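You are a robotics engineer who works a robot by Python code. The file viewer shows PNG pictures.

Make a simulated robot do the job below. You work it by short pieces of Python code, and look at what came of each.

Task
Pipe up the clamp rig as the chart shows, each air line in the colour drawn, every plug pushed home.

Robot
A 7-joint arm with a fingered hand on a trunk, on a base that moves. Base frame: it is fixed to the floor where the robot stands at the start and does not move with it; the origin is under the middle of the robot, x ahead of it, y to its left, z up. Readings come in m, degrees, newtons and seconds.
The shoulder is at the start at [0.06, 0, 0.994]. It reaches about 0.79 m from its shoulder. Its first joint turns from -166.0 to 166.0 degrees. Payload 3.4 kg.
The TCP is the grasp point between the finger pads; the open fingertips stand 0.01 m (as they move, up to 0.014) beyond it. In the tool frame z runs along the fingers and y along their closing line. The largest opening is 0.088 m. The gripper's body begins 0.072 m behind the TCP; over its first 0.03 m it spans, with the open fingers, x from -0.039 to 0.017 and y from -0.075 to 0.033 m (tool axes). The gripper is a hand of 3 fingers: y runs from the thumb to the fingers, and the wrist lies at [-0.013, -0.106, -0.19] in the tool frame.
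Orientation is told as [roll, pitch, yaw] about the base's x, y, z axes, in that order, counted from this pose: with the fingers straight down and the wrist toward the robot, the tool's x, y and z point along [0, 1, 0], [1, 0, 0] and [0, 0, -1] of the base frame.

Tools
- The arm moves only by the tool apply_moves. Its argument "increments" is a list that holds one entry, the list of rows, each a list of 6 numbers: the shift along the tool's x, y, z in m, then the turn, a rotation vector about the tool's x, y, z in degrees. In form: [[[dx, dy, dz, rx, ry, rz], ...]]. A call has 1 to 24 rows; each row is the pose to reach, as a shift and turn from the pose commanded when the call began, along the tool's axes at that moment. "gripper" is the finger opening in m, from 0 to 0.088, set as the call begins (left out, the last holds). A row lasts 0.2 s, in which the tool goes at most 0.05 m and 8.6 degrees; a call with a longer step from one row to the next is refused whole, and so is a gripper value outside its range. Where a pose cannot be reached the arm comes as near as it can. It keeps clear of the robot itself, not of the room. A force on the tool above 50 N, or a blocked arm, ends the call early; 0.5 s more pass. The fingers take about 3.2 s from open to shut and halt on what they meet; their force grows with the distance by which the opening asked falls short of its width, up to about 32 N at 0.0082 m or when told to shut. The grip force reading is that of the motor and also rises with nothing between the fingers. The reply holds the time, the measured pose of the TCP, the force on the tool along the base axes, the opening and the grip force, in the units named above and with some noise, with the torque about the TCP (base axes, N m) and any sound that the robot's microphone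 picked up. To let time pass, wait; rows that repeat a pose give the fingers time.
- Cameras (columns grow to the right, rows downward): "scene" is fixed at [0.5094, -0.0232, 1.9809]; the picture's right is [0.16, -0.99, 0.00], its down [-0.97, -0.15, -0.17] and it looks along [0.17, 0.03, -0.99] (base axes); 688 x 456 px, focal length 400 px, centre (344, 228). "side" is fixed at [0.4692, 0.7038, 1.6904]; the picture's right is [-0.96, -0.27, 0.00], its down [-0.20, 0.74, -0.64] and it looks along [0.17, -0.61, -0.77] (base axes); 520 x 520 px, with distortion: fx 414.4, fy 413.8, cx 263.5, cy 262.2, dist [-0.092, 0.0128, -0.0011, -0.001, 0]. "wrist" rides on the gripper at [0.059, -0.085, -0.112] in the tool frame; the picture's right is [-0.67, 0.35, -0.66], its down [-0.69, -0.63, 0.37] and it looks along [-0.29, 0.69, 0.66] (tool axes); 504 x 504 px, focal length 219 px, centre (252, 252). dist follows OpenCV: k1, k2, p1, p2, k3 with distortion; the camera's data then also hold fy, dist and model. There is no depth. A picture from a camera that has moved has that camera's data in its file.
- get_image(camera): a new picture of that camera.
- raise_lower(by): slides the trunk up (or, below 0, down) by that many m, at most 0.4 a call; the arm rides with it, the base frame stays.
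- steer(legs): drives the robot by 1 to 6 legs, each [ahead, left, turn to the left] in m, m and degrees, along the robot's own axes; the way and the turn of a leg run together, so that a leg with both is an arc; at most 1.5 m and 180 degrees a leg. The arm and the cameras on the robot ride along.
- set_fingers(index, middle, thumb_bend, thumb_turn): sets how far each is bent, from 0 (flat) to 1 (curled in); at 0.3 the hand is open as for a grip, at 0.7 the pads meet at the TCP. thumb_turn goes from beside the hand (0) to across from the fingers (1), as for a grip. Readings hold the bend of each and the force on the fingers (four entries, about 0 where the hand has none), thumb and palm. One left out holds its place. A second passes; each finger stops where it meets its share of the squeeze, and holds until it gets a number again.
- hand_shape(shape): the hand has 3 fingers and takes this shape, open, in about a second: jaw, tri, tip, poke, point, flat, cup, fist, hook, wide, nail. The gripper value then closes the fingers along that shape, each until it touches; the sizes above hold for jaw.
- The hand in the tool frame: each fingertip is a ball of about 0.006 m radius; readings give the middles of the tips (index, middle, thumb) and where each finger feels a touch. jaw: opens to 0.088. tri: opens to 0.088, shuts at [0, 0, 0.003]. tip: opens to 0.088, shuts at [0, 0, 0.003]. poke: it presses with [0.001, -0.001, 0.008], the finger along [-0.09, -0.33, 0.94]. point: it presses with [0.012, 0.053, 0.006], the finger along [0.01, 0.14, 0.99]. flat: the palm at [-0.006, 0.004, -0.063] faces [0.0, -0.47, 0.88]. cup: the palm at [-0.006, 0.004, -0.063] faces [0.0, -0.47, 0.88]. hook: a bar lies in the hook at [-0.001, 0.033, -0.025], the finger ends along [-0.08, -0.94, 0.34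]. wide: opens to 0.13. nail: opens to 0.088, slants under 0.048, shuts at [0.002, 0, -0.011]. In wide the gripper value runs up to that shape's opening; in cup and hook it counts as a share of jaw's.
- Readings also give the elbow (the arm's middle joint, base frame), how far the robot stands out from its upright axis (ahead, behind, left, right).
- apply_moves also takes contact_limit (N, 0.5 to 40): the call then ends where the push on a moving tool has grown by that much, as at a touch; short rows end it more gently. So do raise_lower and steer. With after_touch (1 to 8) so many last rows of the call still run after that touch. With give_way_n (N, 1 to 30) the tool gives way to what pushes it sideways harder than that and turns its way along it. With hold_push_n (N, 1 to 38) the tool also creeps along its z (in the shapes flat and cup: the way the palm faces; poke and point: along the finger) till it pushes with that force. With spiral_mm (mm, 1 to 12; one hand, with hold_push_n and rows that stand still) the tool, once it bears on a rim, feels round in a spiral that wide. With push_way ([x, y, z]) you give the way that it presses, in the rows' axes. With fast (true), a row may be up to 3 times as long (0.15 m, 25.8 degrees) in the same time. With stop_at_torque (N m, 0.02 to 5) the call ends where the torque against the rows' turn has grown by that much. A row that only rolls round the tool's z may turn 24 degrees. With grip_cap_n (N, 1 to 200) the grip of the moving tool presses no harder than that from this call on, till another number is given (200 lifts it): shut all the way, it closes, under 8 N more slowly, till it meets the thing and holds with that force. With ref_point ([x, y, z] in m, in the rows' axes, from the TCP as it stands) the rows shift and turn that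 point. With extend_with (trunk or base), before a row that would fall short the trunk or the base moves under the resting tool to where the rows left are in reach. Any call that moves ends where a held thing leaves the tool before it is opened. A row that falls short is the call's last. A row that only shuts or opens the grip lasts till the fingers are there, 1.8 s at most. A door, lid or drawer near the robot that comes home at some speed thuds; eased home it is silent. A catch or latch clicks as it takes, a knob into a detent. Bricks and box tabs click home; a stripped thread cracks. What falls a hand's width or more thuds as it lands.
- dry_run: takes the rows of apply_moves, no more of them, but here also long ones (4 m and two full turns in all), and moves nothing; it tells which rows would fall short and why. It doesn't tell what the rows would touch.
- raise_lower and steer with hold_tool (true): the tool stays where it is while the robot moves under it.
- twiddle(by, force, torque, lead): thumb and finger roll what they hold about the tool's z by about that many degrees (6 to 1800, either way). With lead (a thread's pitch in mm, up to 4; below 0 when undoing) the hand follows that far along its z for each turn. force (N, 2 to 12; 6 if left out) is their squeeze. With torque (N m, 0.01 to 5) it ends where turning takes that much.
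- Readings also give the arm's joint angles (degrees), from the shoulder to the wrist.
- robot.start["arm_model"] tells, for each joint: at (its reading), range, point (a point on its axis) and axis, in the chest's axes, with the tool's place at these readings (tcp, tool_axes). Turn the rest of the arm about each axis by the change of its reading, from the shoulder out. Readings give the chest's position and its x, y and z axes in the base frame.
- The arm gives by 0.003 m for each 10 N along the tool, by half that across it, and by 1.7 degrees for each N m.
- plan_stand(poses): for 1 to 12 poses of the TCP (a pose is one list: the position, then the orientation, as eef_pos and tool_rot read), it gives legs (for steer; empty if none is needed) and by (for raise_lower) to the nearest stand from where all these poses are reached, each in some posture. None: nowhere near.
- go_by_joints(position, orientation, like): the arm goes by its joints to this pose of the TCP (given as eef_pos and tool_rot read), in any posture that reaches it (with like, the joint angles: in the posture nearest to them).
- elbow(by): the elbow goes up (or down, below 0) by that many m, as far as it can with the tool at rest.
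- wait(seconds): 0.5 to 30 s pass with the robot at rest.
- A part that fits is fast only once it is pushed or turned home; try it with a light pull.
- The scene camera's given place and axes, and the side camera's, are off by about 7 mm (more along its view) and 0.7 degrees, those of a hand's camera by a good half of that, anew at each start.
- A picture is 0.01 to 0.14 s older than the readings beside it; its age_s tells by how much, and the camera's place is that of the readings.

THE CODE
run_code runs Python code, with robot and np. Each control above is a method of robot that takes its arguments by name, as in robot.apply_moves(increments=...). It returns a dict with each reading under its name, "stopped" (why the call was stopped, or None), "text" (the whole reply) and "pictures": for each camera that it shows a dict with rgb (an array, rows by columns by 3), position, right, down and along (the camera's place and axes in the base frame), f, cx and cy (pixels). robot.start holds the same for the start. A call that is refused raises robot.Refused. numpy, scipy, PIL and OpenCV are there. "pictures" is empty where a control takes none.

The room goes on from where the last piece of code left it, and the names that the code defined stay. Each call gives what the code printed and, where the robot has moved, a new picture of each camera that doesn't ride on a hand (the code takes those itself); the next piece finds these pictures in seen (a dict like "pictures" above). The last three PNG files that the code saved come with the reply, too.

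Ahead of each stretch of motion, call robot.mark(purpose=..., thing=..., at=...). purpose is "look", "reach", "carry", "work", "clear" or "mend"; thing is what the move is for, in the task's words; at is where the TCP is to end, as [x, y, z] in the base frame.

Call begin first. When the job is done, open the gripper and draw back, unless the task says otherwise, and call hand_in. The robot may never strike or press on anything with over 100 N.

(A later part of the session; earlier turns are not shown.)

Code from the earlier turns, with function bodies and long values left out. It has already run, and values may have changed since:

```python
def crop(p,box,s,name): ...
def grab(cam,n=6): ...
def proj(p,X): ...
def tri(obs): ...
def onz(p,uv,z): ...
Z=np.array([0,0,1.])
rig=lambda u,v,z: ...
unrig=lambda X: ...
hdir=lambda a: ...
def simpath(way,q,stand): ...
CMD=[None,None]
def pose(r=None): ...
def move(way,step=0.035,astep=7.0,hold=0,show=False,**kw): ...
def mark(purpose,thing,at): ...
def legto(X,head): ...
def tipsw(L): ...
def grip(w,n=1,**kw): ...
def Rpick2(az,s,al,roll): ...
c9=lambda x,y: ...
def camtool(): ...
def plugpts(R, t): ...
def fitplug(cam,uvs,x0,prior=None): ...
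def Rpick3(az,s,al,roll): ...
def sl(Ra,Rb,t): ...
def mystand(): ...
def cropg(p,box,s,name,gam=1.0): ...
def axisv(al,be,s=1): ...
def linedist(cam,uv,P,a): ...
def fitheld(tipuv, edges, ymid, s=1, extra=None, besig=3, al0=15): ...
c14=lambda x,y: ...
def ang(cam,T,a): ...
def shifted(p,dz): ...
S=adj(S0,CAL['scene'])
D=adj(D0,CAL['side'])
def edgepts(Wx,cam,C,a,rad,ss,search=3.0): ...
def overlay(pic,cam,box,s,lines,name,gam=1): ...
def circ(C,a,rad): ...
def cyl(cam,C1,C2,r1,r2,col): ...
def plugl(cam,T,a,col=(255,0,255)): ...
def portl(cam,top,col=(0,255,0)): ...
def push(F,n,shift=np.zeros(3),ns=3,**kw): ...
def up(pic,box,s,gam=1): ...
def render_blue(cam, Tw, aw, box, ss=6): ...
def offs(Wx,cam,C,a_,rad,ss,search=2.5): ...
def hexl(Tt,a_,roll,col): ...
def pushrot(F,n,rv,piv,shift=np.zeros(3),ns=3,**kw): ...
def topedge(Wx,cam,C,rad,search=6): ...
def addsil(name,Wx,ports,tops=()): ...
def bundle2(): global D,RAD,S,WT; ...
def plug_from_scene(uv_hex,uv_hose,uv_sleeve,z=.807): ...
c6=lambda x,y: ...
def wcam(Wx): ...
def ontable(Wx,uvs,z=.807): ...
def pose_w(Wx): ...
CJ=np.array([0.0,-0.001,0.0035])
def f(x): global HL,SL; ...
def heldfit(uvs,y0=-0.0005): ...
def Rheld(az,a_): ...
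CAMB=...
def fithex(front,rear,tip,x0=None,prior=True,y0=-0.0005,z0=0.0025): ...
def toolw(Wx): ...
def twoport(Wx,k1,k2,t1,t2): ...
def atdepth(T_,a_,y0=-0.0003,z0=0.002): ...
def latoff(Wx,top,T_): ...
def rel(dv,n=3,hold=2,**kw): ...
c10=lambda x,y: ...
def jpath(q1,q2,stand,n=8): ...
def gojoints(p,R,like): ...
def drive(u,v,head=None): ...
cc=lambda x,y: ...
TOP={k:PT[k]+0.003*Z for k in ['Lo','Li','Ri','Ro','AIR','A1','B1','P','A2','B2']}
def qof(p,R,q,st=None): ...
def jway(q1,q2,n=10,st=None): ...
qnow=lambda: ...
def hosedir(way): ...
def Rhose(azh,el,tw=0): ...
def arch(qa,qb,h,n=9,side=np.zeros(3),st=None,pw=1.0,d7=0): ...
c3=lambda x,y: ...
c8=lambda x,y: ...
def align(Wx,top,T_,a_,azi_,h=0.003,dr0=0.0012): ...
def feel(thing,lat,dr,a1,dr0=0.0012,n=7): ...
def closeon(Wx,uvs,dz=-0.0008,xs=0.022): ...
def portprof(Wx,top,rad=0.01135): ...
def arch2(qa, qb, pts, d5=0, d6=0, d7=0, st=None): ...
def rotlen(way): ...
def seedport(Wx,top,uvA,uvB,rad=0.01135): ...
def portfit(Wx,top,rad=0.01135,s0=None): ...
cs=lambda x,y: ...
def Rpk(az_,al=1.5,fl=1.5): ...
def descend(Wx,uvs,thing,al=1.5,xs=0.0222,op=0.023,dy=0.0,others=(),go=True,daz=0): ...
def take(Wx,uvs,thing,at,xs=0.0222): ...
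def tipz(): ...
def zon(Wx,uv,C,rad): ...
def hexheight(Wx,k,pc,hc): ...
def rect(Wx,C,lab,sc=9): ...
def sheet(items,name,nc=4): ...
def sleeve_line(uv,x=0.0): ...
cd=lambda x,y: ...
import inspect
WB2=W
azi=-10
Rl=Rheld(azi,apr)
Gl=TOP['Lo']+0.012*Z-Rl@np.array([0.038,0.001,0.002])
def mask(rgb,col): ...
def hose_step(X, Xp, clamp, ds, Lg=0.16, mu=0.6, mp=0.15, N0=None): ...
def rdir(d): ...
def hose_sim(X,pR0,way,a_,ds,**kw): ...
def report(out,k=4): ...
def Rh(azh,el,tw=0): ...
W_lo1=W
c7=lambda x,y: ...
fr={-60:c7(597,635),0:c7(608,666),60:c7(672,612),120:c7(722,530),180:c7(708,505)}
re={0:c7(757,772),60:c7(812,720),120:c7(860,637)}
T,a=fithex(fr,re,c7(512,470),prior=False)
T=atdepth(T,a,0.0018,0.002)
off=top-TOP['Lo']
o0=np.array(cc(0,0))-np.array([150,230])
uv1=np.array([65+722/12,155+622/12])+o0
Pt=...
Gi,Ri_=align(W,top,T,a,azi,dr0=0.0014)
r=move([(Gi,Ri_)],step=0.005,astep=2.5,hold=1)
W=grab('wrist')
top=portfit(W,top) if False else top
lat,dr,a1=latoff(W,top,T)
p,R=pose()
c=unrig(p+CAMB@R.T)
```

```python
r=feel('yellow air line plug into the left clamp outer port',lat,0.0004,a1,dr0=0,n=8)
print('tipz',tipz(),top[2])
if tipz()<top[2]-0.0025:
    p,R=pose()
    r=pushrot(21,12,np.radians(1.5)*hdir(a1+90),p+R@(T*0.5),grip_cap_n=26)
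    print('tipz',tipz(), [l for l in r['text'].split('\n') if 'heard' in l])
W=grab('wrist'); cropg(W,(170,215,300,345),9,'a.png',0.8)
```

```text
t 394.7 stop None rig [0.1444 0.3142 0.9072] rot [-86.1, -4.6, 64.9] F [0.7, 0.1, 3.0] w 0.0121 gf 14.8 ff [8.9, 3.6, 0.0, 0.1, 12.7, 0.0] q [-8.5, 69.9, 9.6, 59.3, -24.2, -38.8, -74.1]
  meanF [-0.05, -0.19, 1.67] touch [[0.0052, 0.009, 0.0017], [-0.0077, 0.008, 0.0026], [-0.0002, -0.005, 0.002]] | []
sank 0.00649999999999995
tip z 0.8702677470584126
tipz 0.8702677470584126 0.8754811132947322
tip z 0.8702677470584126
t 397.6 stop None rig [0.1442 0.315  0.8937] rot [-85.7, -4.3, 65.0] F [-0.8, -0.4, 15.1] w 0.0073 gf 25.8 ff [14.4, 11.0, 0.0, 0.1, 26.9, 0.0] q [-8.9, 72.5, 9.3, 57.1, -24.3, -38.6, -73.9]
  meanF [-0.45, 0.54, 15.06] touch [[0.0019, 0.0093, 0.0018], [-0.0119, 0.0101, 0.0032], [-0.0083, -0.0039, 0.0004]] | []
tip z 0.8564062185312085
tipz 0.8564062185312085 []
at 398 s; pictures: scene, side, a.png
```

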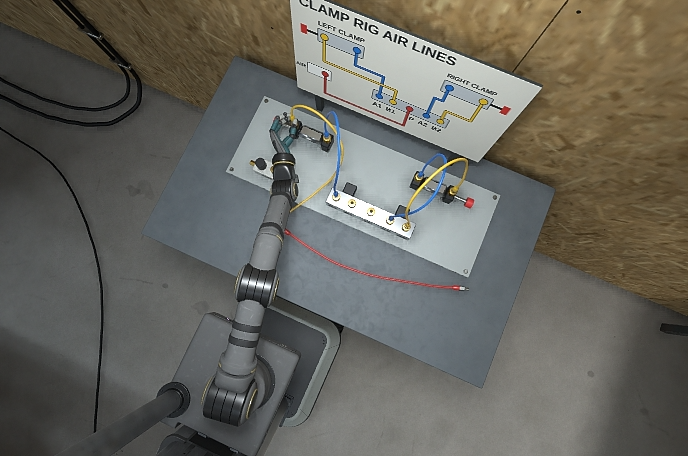

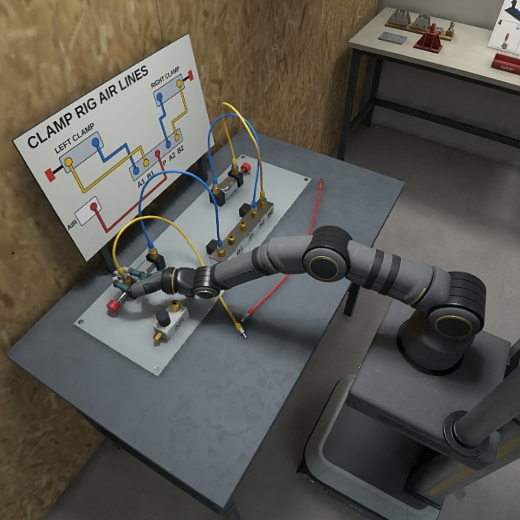

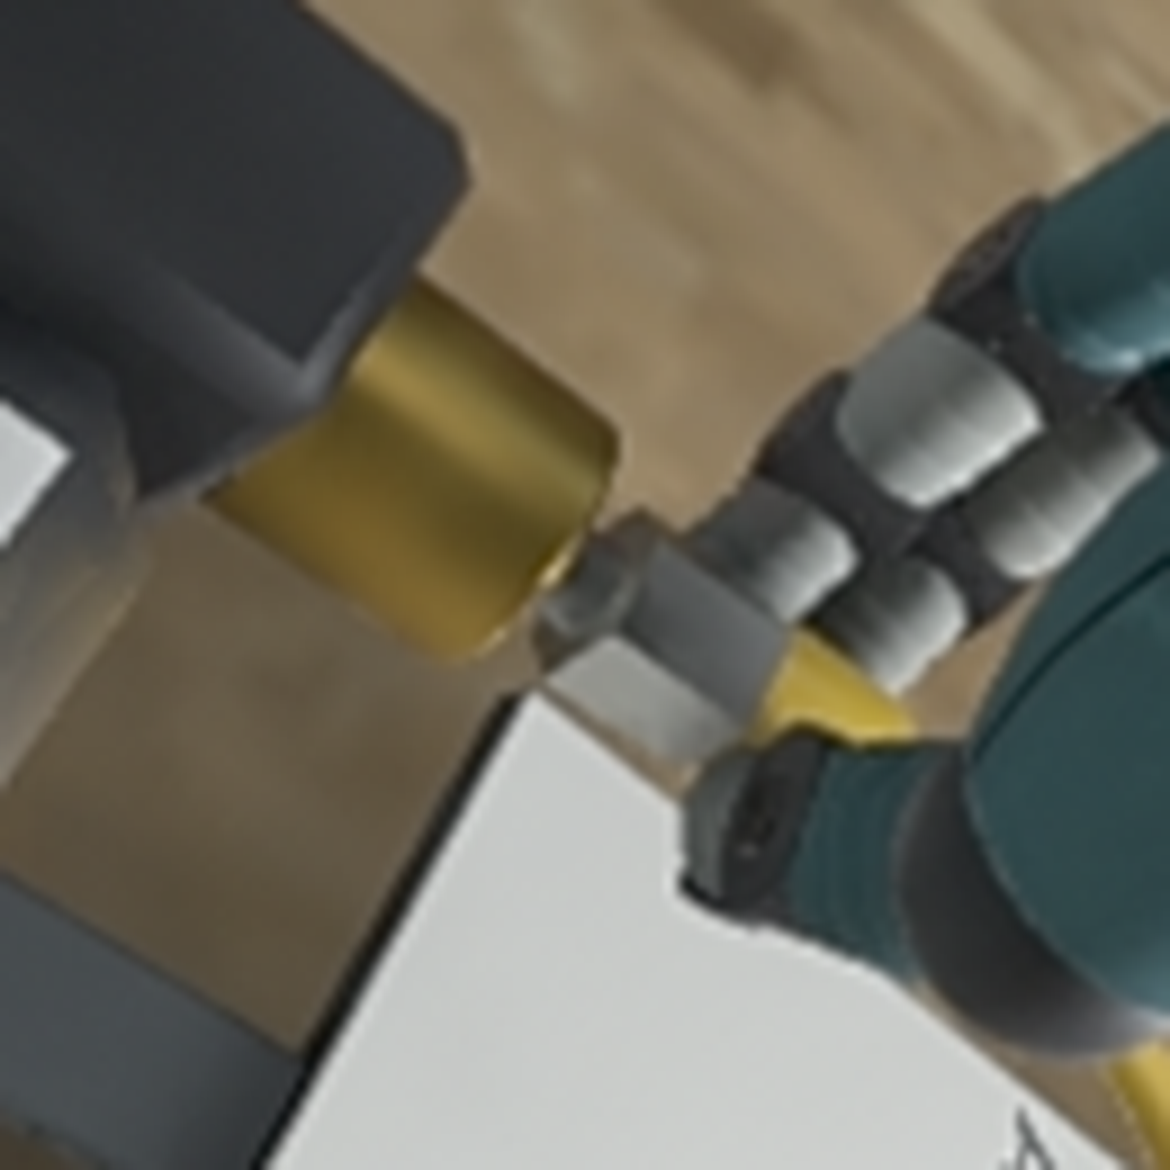

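```python
p,R=pose()
r=pushrot(23,8,np.radians(1.0)*hdir(a1+90),p+R@(T*0.4),grip_cap_n=28)
print(r['fingertips'],r['torque'],[l for l in r['text'].split('\n') if 'heard' in l])
p,R=pose(); c=unrig(p+CAMB@R.T); print(c.min(0),c.max(0))
W=grab('wrist'); cropg(W,(170,215,300,345),9,'a.png',0.8)
```

```text
t 399.6 stop None rig [0.1438 0.3148 0.886 ] rot [-85.0, -3.9, 64.9] F [-1.8, -0.2, 19.1] w 0.0069 gf 27.8 ff [15.2, 10.5, 0.0, 0.1, 28.3, 0.1] q [-9.0, 73.5, 9.1, 56.1, -24.6, -37.8, -73.4]
  meanF [-0.9, 0.19, 17.95] touch [[0.0025, 0.0088, 0.0028], [-0.0119, 0.0095, 0.003], [-0.0108, -0.0043, 0.0005]] | []
[[0.0039, 0.0109, 0.0034], [-0.0119, 0.0124, 0.0039], [-0.0107, -0.0073, -0.0002]] [0.1, -0.16, -0.06] []
[-0.0174  0.2276  0.8088] [0.0214 0.2668 0.8456]
at 400 s; pictures: scene, side, a.png
```

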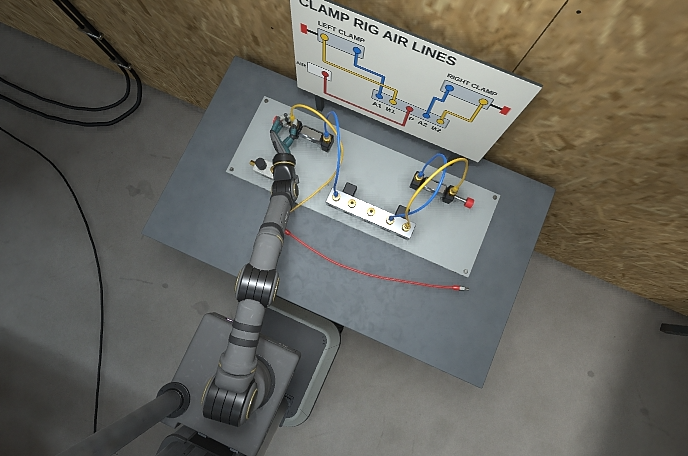

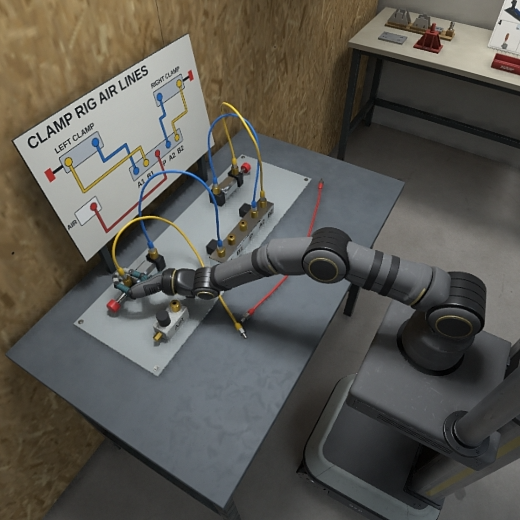

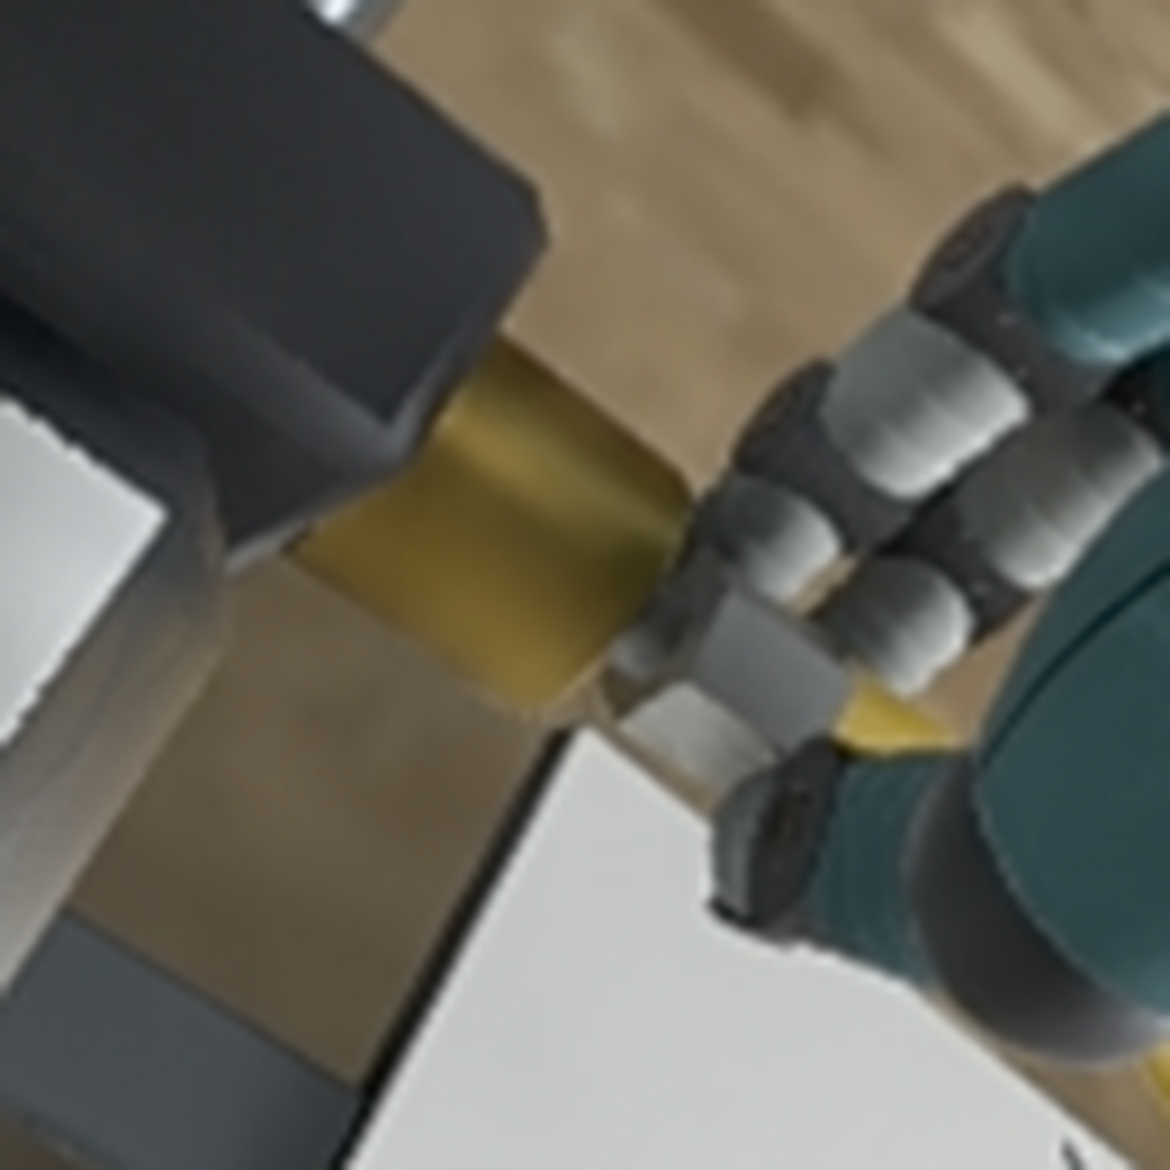

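```python
Wa=W
p,R=pose()
mark('mend','yellow air line plug in the left clamp outer port, new grip higher on the sleeve',p+0.021*Z)
print('cmd-meas',CMD[0]-p)
r=rel(0.008*Z,n=2,hold=0,grip_cap_n=10)
r=grip(0.021,1,grip_cap_n=10)
CMD[0]=pose()[0]; p,R=pose()
r=rel((0.9068-p[2])*Z,n=2,hold=1)
W=grab('wrist'); cropg(W,(170,215,300,345),9,'a.png',0.8)
sheet([(Wa,top,'Lo before'),(W,top,'Lo'),(WB2,TOP['B2'],'B2')],'b.png')
p,R=pose(); 
tp=twoport(W,'Lo','Li',top,TOP['Li']+off)
print('port axis in tool',R.T@(tp+0.0008*hdir(a1)+(p[2]-tp[2])*Z-p))
```

```text
cmd-meas [0. 0. 0.]
t 400.7 stop None rig [0.1438 0.3144 0.8855] rot [-84.3, -3.2, 64.8] F [-1.3, -0.8, 7.1] w 0.0083 gf 10.7 ff [7.4, 4.4, 0.0, 0.0, 12.8, 0.1] q [-9.0, 72.6, 9.0, 57.1, -24.6, -37.1, -73.3]
  meanF None []
t 403.5 stop None rig [0.1445 0.3138 0.8864] rot [-84.3, -3.2, 64.8] F [0.5, -1.0, 0.0] w 0.0217 gf 0.0 ff [0.0, 0.0, 0.0, 0.0, 0.0, 0.0] q [-8.9, 72.2, 9.0, 57.5, -24.6, -37.2, -73.3]
  tips [[0.0051, 0.0158, 0.0023], [-0.0097, 0.0177, 0.0029], [-0.0005, -0.0171, 0.0021]] touch None
t 404.5 stop None rig [0.1441 0.3134 0.902 ] rot [-84.3, -3.2, 64.8] F [0.9, -0.2, -0.3] w 0.0209 gf 0.1 ff [0.1, 0.0, 0.1, 0.1, 0.0, 0.1] q [-8.8, 69.4, 9.0, 59.4, -24.6, -36.4, -73.0]
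  meanF None []
Lo by pair [0.1439 0.3156] by width [0.1435 0.3154 0.8755] Li [0.1428 0.2104 0.8755] dia 0.022778819868232516 0.022837781860128362 [ 2.32  6.6  12.03  2.12]
port axis in tool [0.0001 0.0027 0.0001]
at 404 s; pictures: scene, side, a.png, b.png
```

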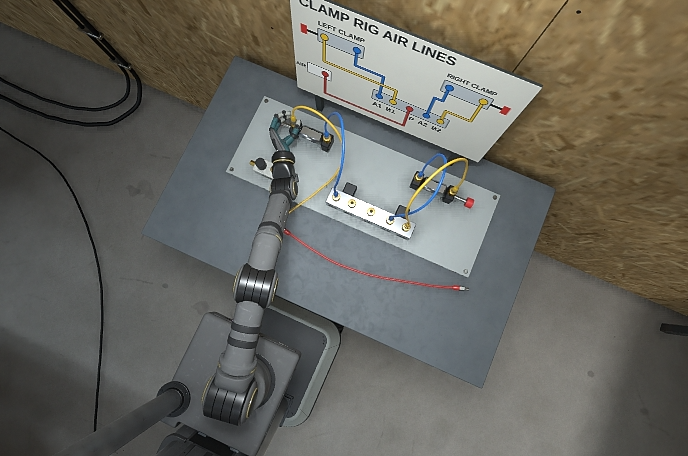

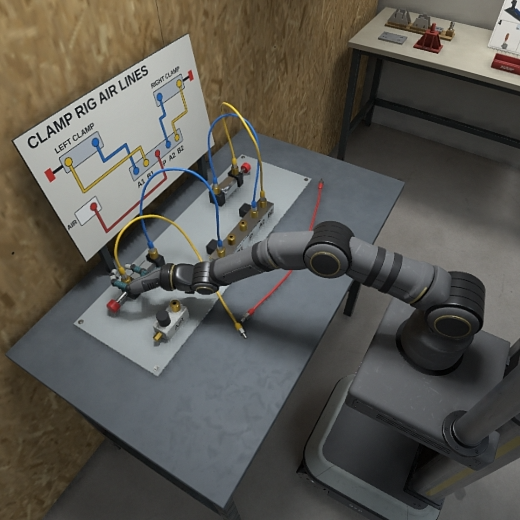

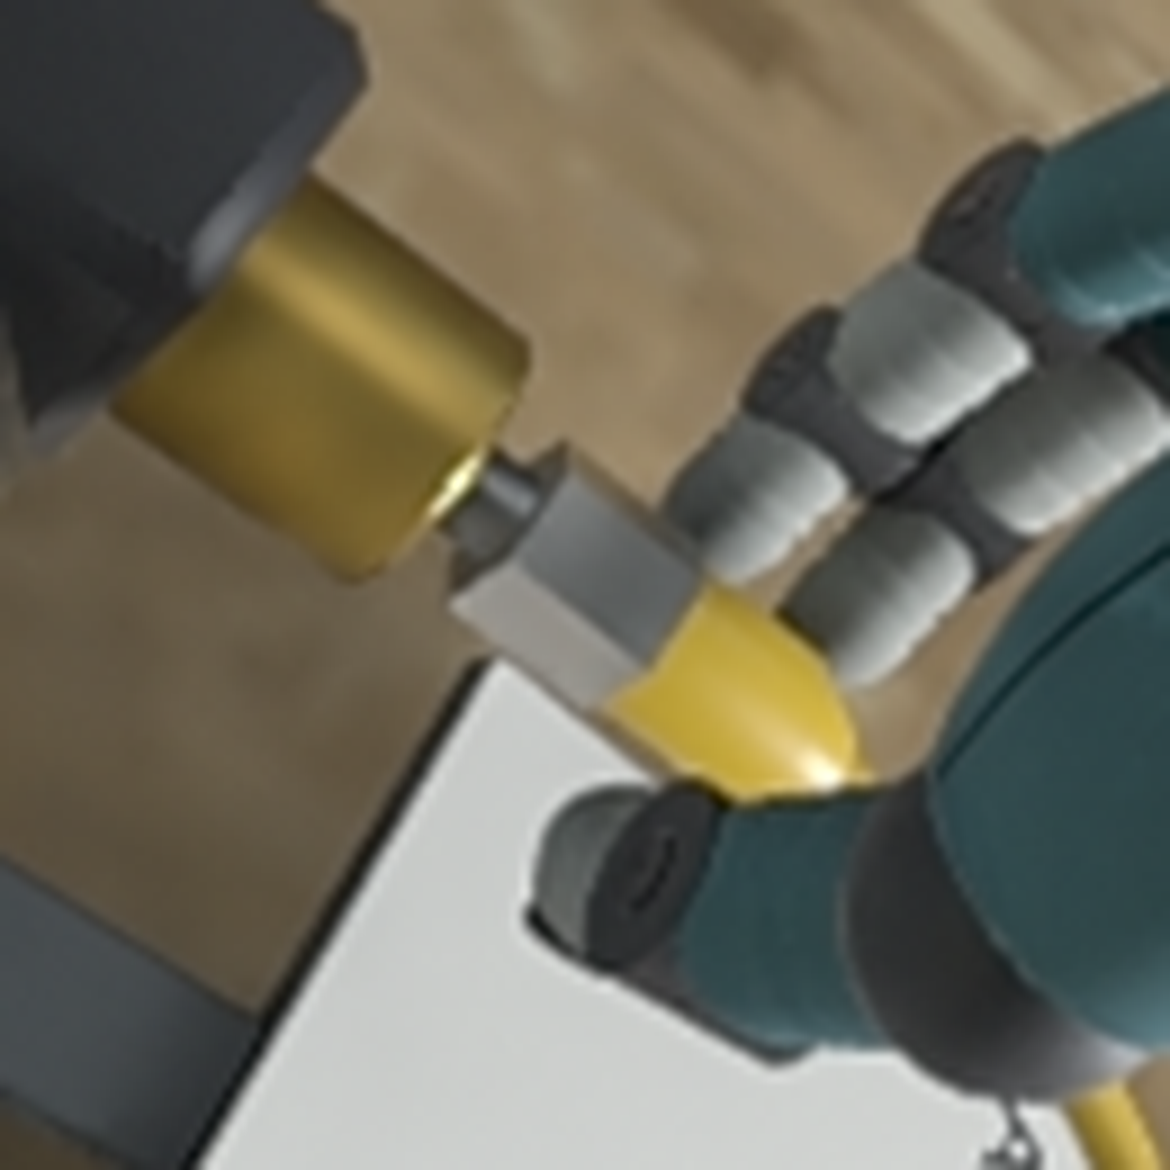

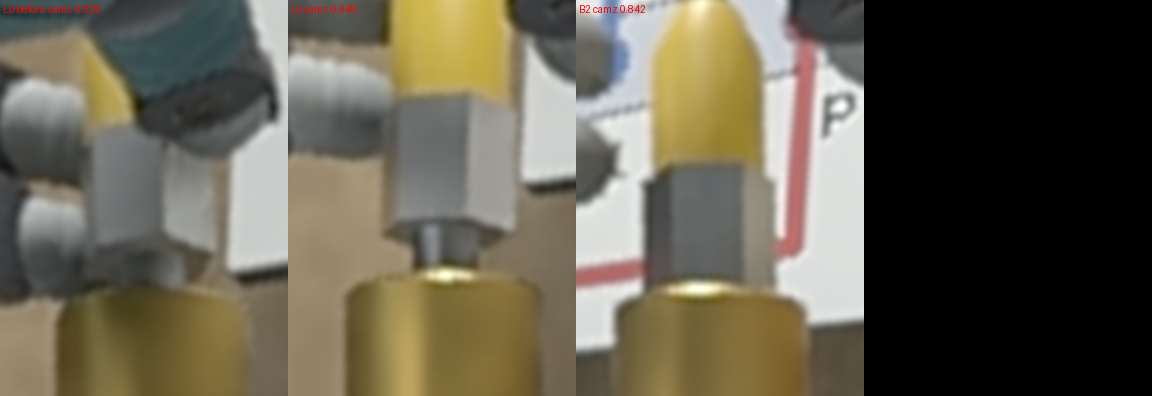

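```python
CMD[0]=pose()[0]; p,R=pose()
d=(0.9090-p[2])*Z+0.0018*hdir(azi+90)-0.0018*hdir(azi)
r=rel(d,n=2,hold=1)
r=grip(0.0,1,grip_cap_n=10)
W=grab('wrist'); cropg(W,(170,215,300,345),9,'a.png',0.8)
```

```text
t 405.4 stop None rig [0.1436 0.3164 0.9085] rot [-84.2, -3.2, 64.8] F [-0.4, -0.2, 0.4] w 0.0209 gf 0.0 ff [0.1, 0.0, 0.0, 0.0, 0.1, 0.0] q [-9.0, 68.2, 9.0, 60.5, -24.0, -36.1, -73.3]
  meanF None []
t 407.1 stop None rig [0.1435 0.3157 0.909 ] rot [-84.3, -3.2, 64.8] F [-0.6, -0.1, 1.2] w 0.0052 gf 6.1 ff [4.8, 0.0, 0.1, 0.0, 6.2, 0.0] q [-9.0, 68.0, 9.0, 60.6, -24.1, -36.1, -73.3]
  tips [[0.0048, 0.0079, 0.0042], [-0.0089, 0.0056, 0.003], [-0.0015, -0.0118, 0.0035]] touch [[0.0047, 0.0053, 0.002], None, [0.001, -0.0088, 0.0034]]
at 407 s; pictures: scene, side, a.png
```

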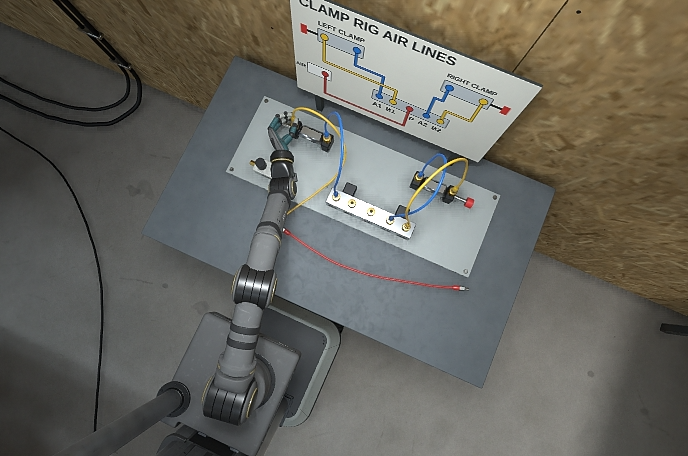

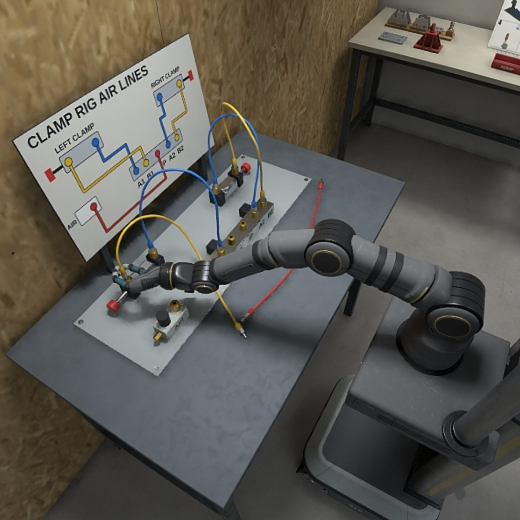

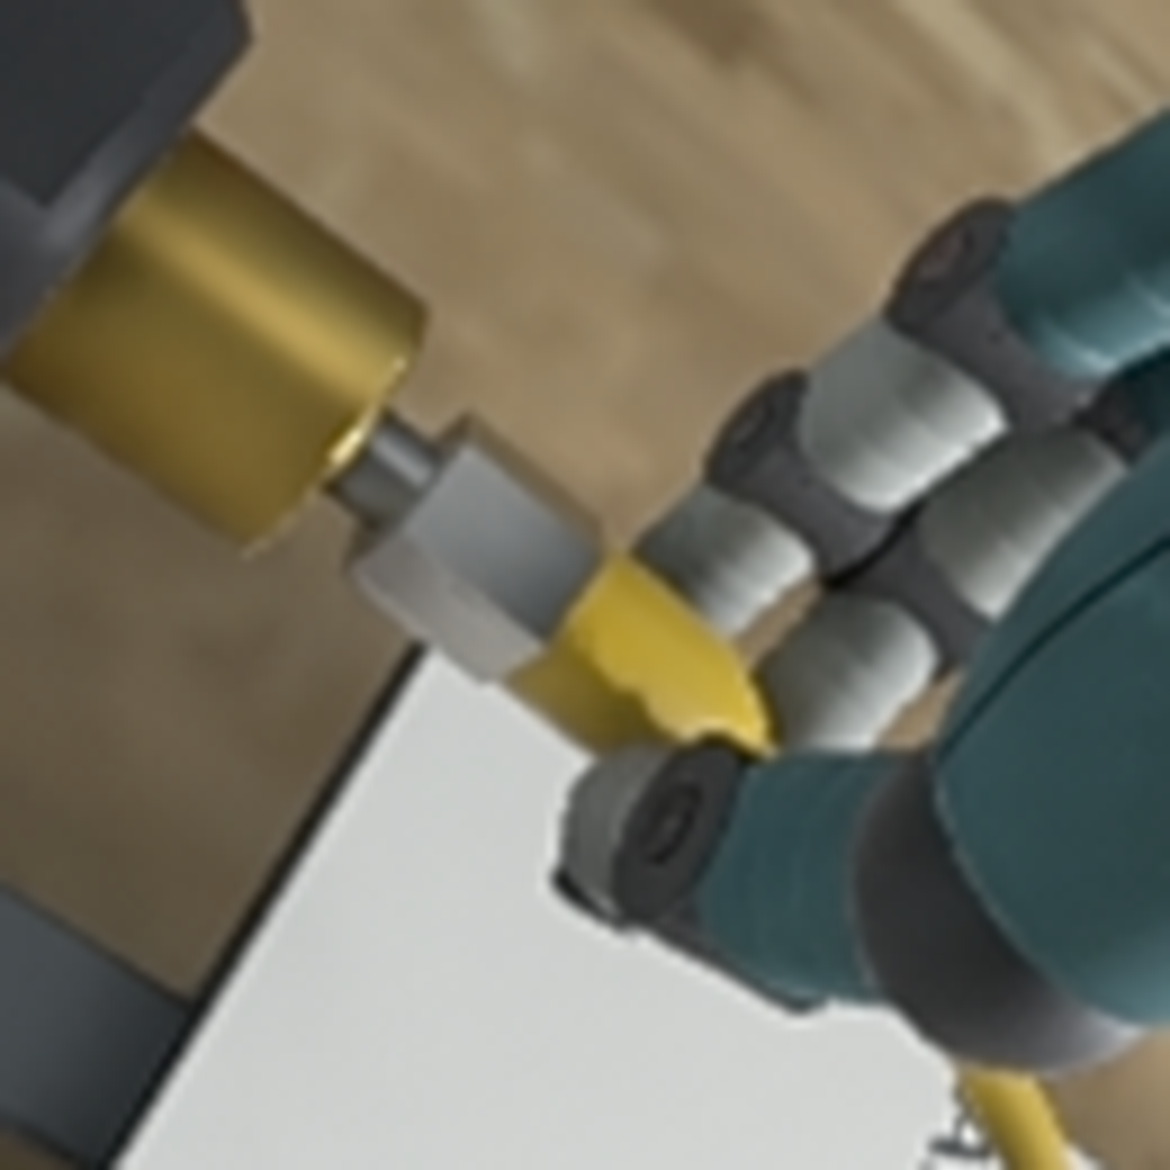

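```python
p,R=pose()
mark('work','press the yellow air line plug home in the left clamp outer port',p-0.012*Z)
r=push(26,9,grip_cap_n=29)
print(r['fingertips'],r['torque'],[l for l in r['text'].split('\n') if 'heard' in l])
W=grab('wrist'); cropg(W,(170,215,300,345),9,'a.png',0.8)
sheet([(W,top,'Lo'),(WB2,TOP['B2'],'B2')],'b.png')
```

```text
t 409.2 stop None rig [0.1421 0.3166 0.8994] rot [-85.4, -4.0, 64.9] F [-1.9, 1.6, 23.0] w 0.0 gf 29.2 ff [20.2, 3.0, 0.0, 0.0, 26.8, 0.0] q [-9.3, 71.0, 8.8, 58.2, -23.9, -37.8, -73.5]
  meanF [-0.82, 0.7, 14.44] touch [[0.005, 0.0055, 0.0048], [-0.0076, 0.0026, 0.0043], [-0.0038, -0.0062, 0.0031]] | ['heard: snap']
[[0.0048, 0.0079, 0.0042], [-0.0113, 0.0052, 0.0033], [-0.0058, -0.0098, 0.0011]] [0.02, -0.16, -0.02] ['heard: snap']
at 409 s; pictures: scene, side, a.png, b.png
```

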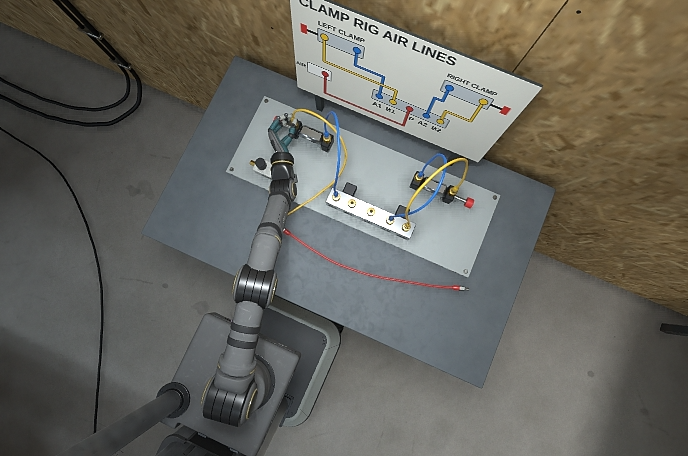

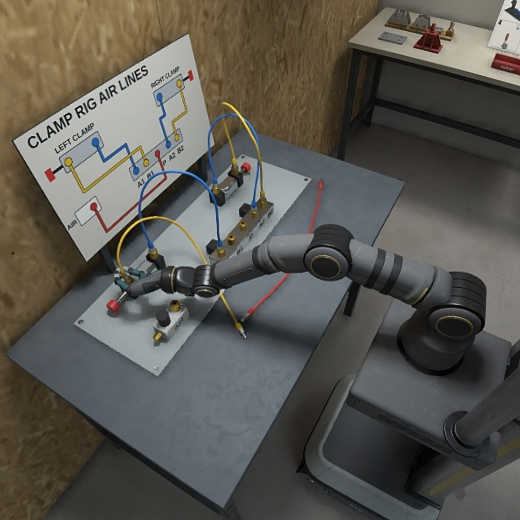

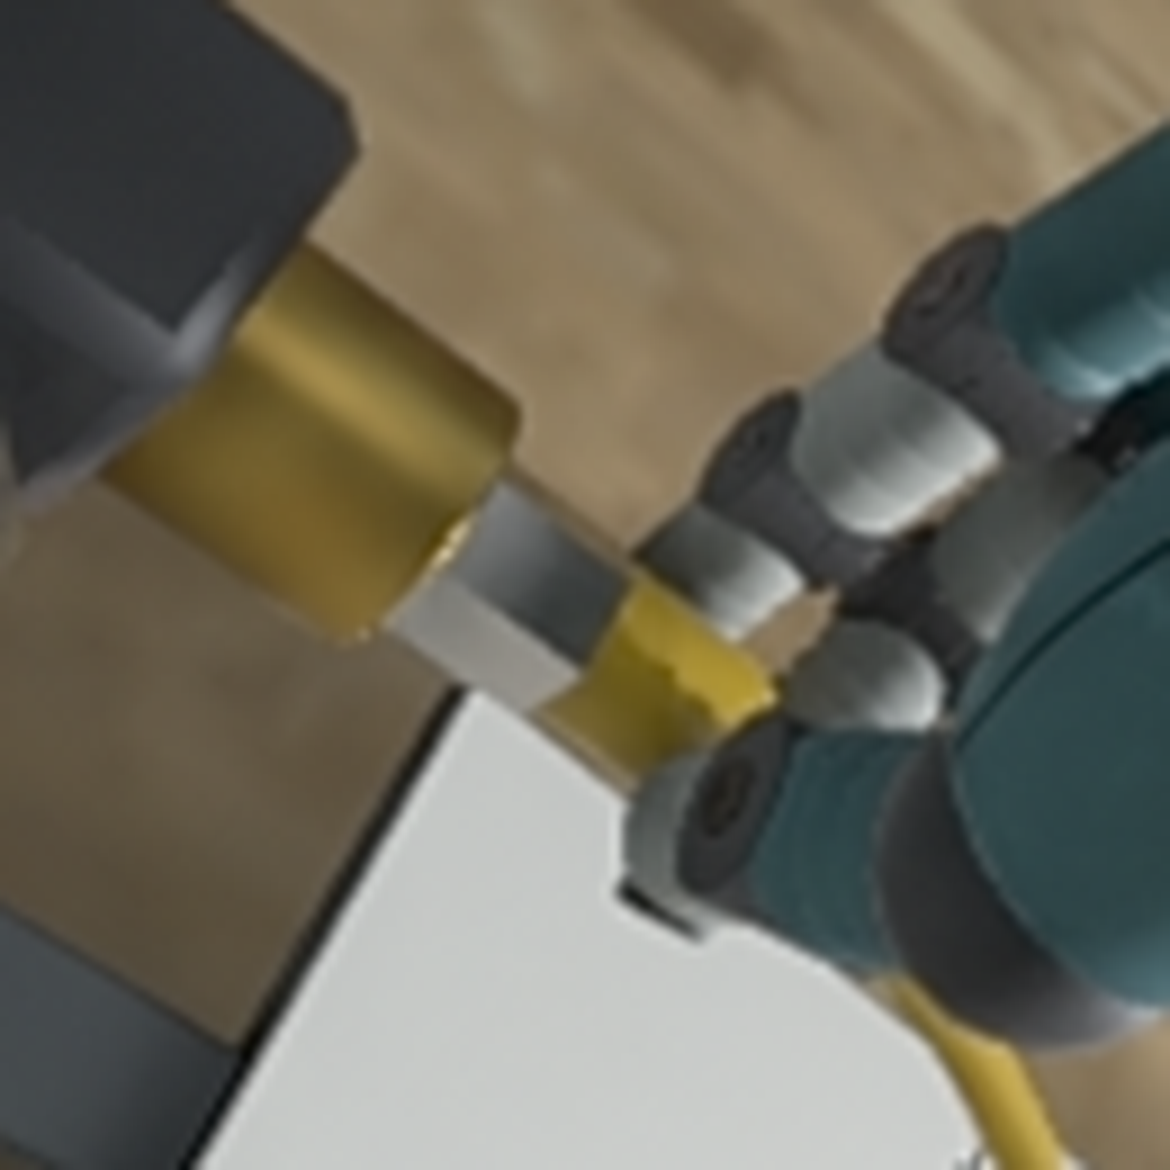

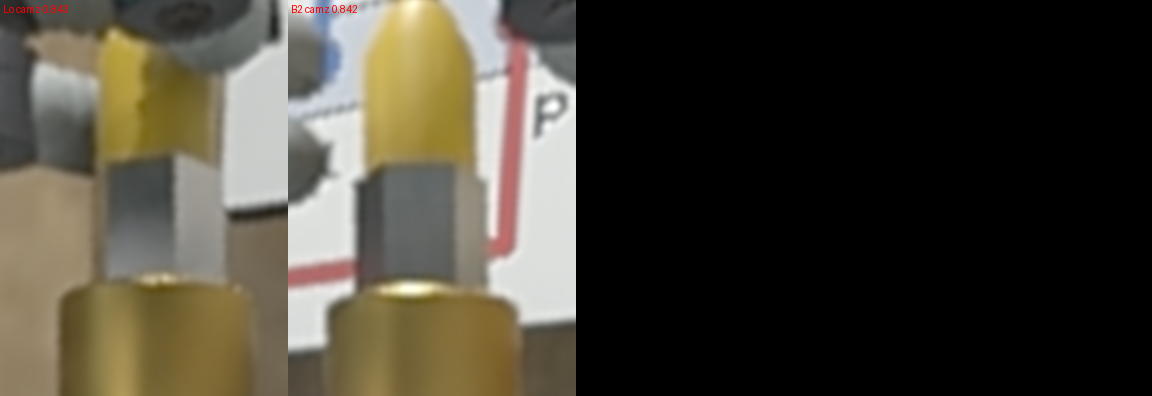

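```python
p,R=pose()
mark('work','light pull on the yellow air line plug in the left clamp outer port',p+0.003*Z)
r=rel(0.0155*Z,n=3,hold=2,grip_cap_n=13)
print(r['fingertips'],r['touch'] if 'touch' in r else None)
W=grab('wrist'); sheet([(W,top,'Lo'),(WB2,TOP['B2'],'B2')],'b.png')
Dx=grab('side'); crop(Dx,(200,290,280,370),12,'d.png')
```

```text
t 410.7 stop None rig [0.1429 0.3175 0.9038] rot [-84.1, -3.7, 65.0] F [-1.3, 3.2, 2.8] w 0.0 gf 13.2 ff [13.6, 0.7, 0.1, 0.1, 15.2, 0.0] q [-9.3, 69.2, 8.8, 59.9, -23.8, -36.8, -73.1]
  meanF [-1.21, 3.0, 5.38] []
[[0.011, 0.006, 0.005], [-0.0093, 0.0037, 0.0047], [-0.0041, -0.0127, 0.0026]] [[0.0095, 0.0041, 0.003], [-0.005, 0.0008, 0.0045], [-0.0015, -0.0078, 0.0033]]
at 411 s; pictures: scene, side, b.png, d.png
```

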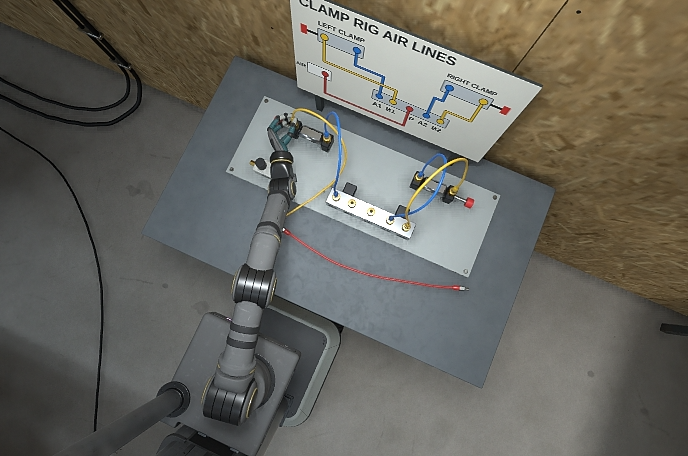

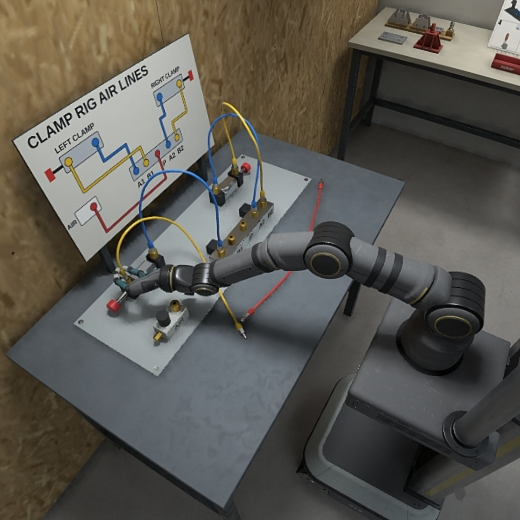

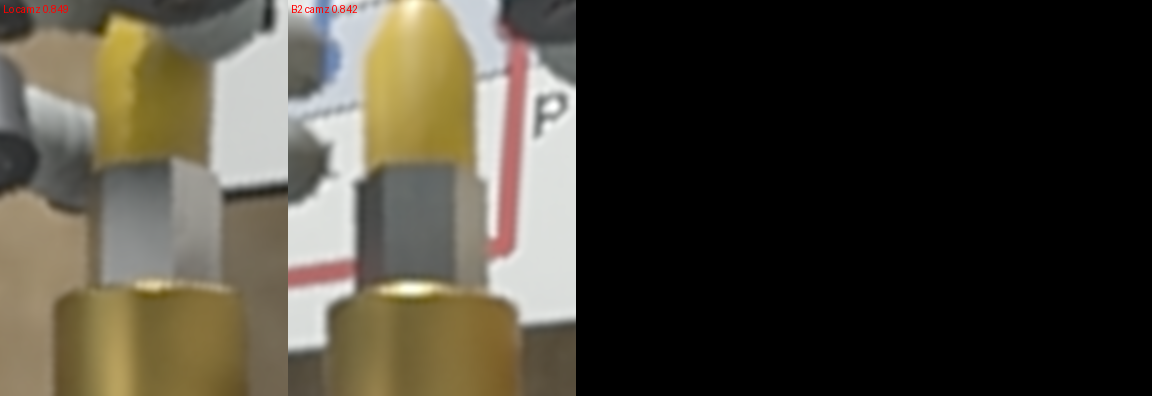

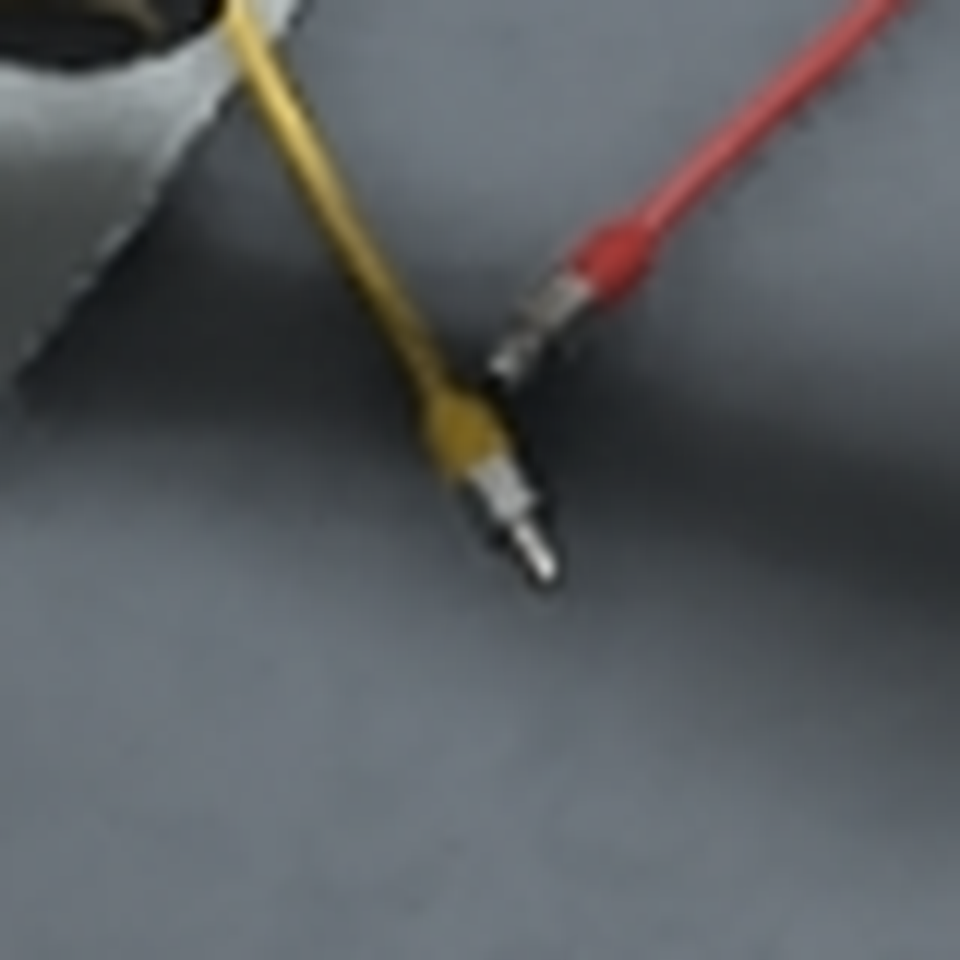

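```python
r=rel(0.004*Z,n=1,hold=2,grip_cap_n=13)
print(r['fingertips'],r['touch'] if 'touch' in r else None)
W=grab('wrist'); sheet([(W,top,'Lo'),(WB2,TOP['B2'],'B2')],'b.png')
cd=lambda x,y:(200+x/12,290+y/12)
for n_,uv in [('ytip',(550,582)),('yshoulder',(517,510)),('yrear',(485,468)),('ysleeve end',(443,395)),('yhose',(370,280)),('rtip',(497,376)),('rsh',(545,320)),('rsleeve end',(645,228)),('rhose',(760,115))]:
    print(n_,unrig(onz(D,cd(*uv),0.807)))
print('red by scene',unrig(onz(S,(140+411/3,120+317/3),0.807)),unrig(onz(S,(140+452/3,120+343/3),0.807)))
```

```text
t 411.4 stop None rig [0.1429 0.3174 0.904 ] rot [-84.0, -3.6, 65.0] F [-1.3, 2.7, 0.1] w 0.0 gf 13.2 ff [13.5, 0.3, 0.1, 0.1, 14.7, 0.0] q [-9.3, 68.8, 8.8, 60.2, -23.9, -36.4, -72.9]
  meanF [-2.02, 2.89, 0.35] []
[[0.0099, 0.006, 0.0055], [-0.0093, 0.0037, 0.0047], [-0.0041, -0.0127, 0.0026]] [[0.0096, 0.003, 0.0029], [-0.0041, 0.0005, 0.0039], [-0.0021, -0.0084, 0.0043]]
ytip [-0.1818  0.2779  0.807 ]
yshoulder [-0.1675  0.2673  0.807 ]
yrear [-0.1568  0.2622  0.807 ]
ysleeve end [-0.1403  0.252   0.807 ]
yhose [-0.1124  0.2361  0.807 ]
rtip [-0.1475  0.2427  0.807 ]
rsh [-0.149   0.2263  0.807 ]
rsleeve end [-0.1553  0.1967  0.807 ]
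rhose [-0.1619  0.1601  0.807 ]
red by scene [-0.1479  0.2434  0.807 ] [-0.155  0.195  0.807]
at 411 s; pictures: scene, side, b.png
```

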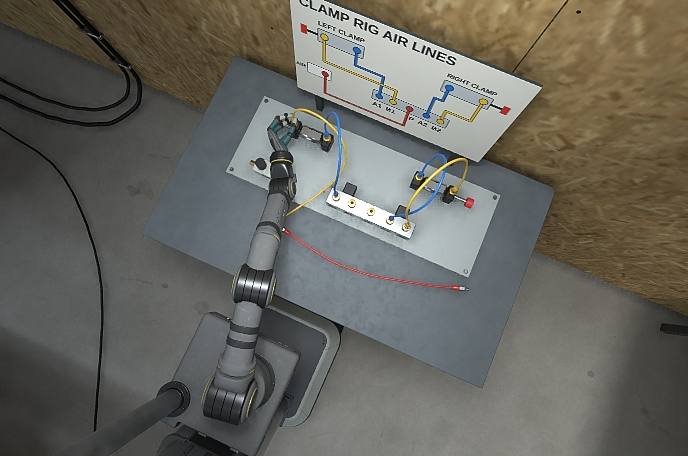

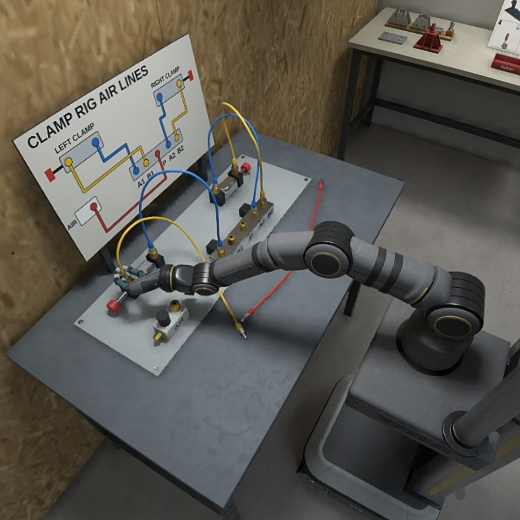

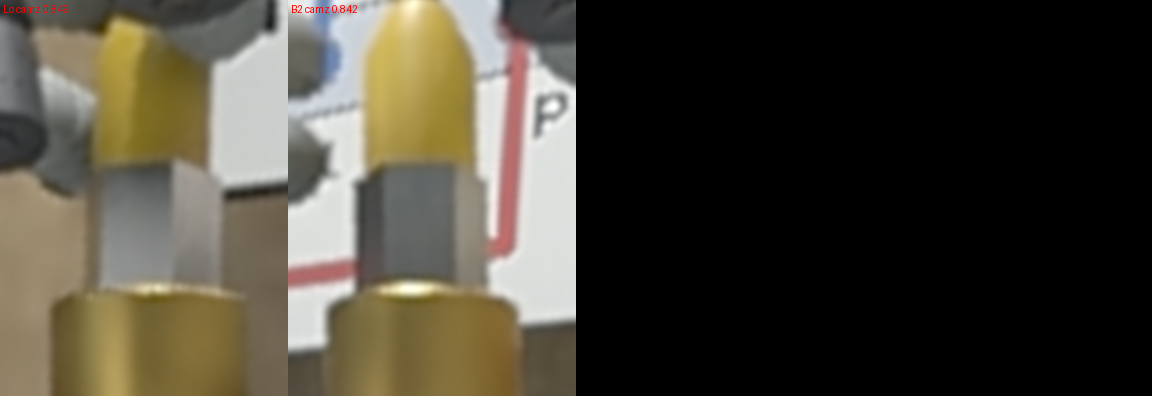

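```python
sh=rig(-0.1675,0.268,0.807); az=148.5
Rg=Rpk(az); G=sh-.022*hdir(az)-Rg@CJ; G[2]=0.8115; H=G+0.035*Z+0.008*hdir(az)
CMD[0]=pose()[0]; p,R=pose()
B=p-0.04*hdir(azi)+0.03*Z
way=[(B,R),(rig(0.02,0.31,0.965),sl(R,Rg,0.3)),(rig(-0.09,0.28,0.925),sl(R,Rg,0.75)),(H,Rg)]
o=simpath([pose()]+way,qnow(),mystand()); print(o[0],o[1],o[2]); print(o[3][::2].round(0))
for pp,RR in way: 
    c=unrig(pp+CAMB@RR.T); print(unrig(pp),c.min(0),c.max(0))
assert o[2]<0.002 and o[3][:,3].max()<146
mark('clear','yellow air line plug in the left clamp outer port',B)
r=grip(0.032,1,grip_cap_n=10)
WLo=grab('wrist')
CMD[0]=pose()[0]
r=move(way[:1],step=0.025)
mark('reach','yellow air line, free plug',G)
r=move(way[1:],step=0.033,astep=6.5,hold=1)
W=grab('wrist'); cropg(W,(150,230,280,360),9,'a.png',0.8)
sheet([(WLo,top,'Lo'),(WB2,TOP['B2'],'B2')],'b.png')
```

```text
[ 39.7801  40.8434  55.3683 113.0211  -7.937   20.339  -49.3003] 33.97888455387378 0.00015172221229575527
[[-10.  57.   9.  76. -18. -41. -78.]
 [ -8.  43.  12.  91. -14. -33. -74.]
 [ -5.  34.  16.  98. -13. -22. -67.]
 [  3.  28.  23. 103. -15. -11. -57.]
 [ 16.  27.  37. 105. -18.  -1. -50.]
 [ 28.  28.  50. 107. -16.   8. -49.]
 [ 36.  31.  56. 109. -11.  16. -49.]
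 [ 39.  37.  57. 112.  -9.  19. -49.]]
[0.1035 0.3244 0.934 ] [-0.0586  0.2367  0.8596] [-0.0197  0.2759  0.8962]
[0.02  0.31  0.965] [-0.1573  0.2398  0.9517] [-0.1218  0.2768  0.9806]
[-0.09   0.28   0.925] [-0.2453  0.2209  0.9968] [-0.2055  0.2534  1.0317]
[-0.1549  0.2616  0.8465] [-0.2733  0.1979  0.9529] [-0.2358  0.2301  0.9927]
t 412.6 stop None rig [0.144  0.3152 0.9032] rot [-83.9, -3.4, 64.8] F [0.3, -0.4, 1.2] w 0.0338 gf 0.1 ff [0.0, 0.1, 0.0, 0.0, 0.1, 0.0] q [-9.2, 68.9, 8.7, 60.0, -24.2, -36.1, -72.7]
  tips [[0.0047, 0.0219, 0.0029], [-0.0104, 0.0222, 0.0029], [-0.0003, -0.0232, 0.0012]] touch None
t 413.9 stop None rig [0.1019 0.3232 0.9333] rot [-84.0, -3.3, 64.8] F [-0.9, 0.0, -0.6] w 0.0337 gf 0.1 ff [0.1, 0.0, 0.0, 0.1, 0.1, 0.1] q [-10.3, 56.1, 8.5, 78.1, -17.6, -40.9, -77.9]
   off cmd [-0.0019 -0.0007 -0.0007] [-0.2717  0.1273 -0.2   ]
t 417.5 stop None rig [-0.1561  0.2602  0.8467] rot [1.5, 1.3, 43.6] F [0.8, 0.4, 0.6] w 0.0337 gf 0.0 ff [0.0, 0.0, 0.0, 0.0, 0.1, 0.0] q [40.9, 41.1, 56.6, 113.5, -9.3, 20.3, -48.2]
   off cmd [-0.0015 -0.001   0.0002] [ 0.1382 -0.1446 -0.2248]
at 417 s; pictures: scene, side, a.png, b.png
```

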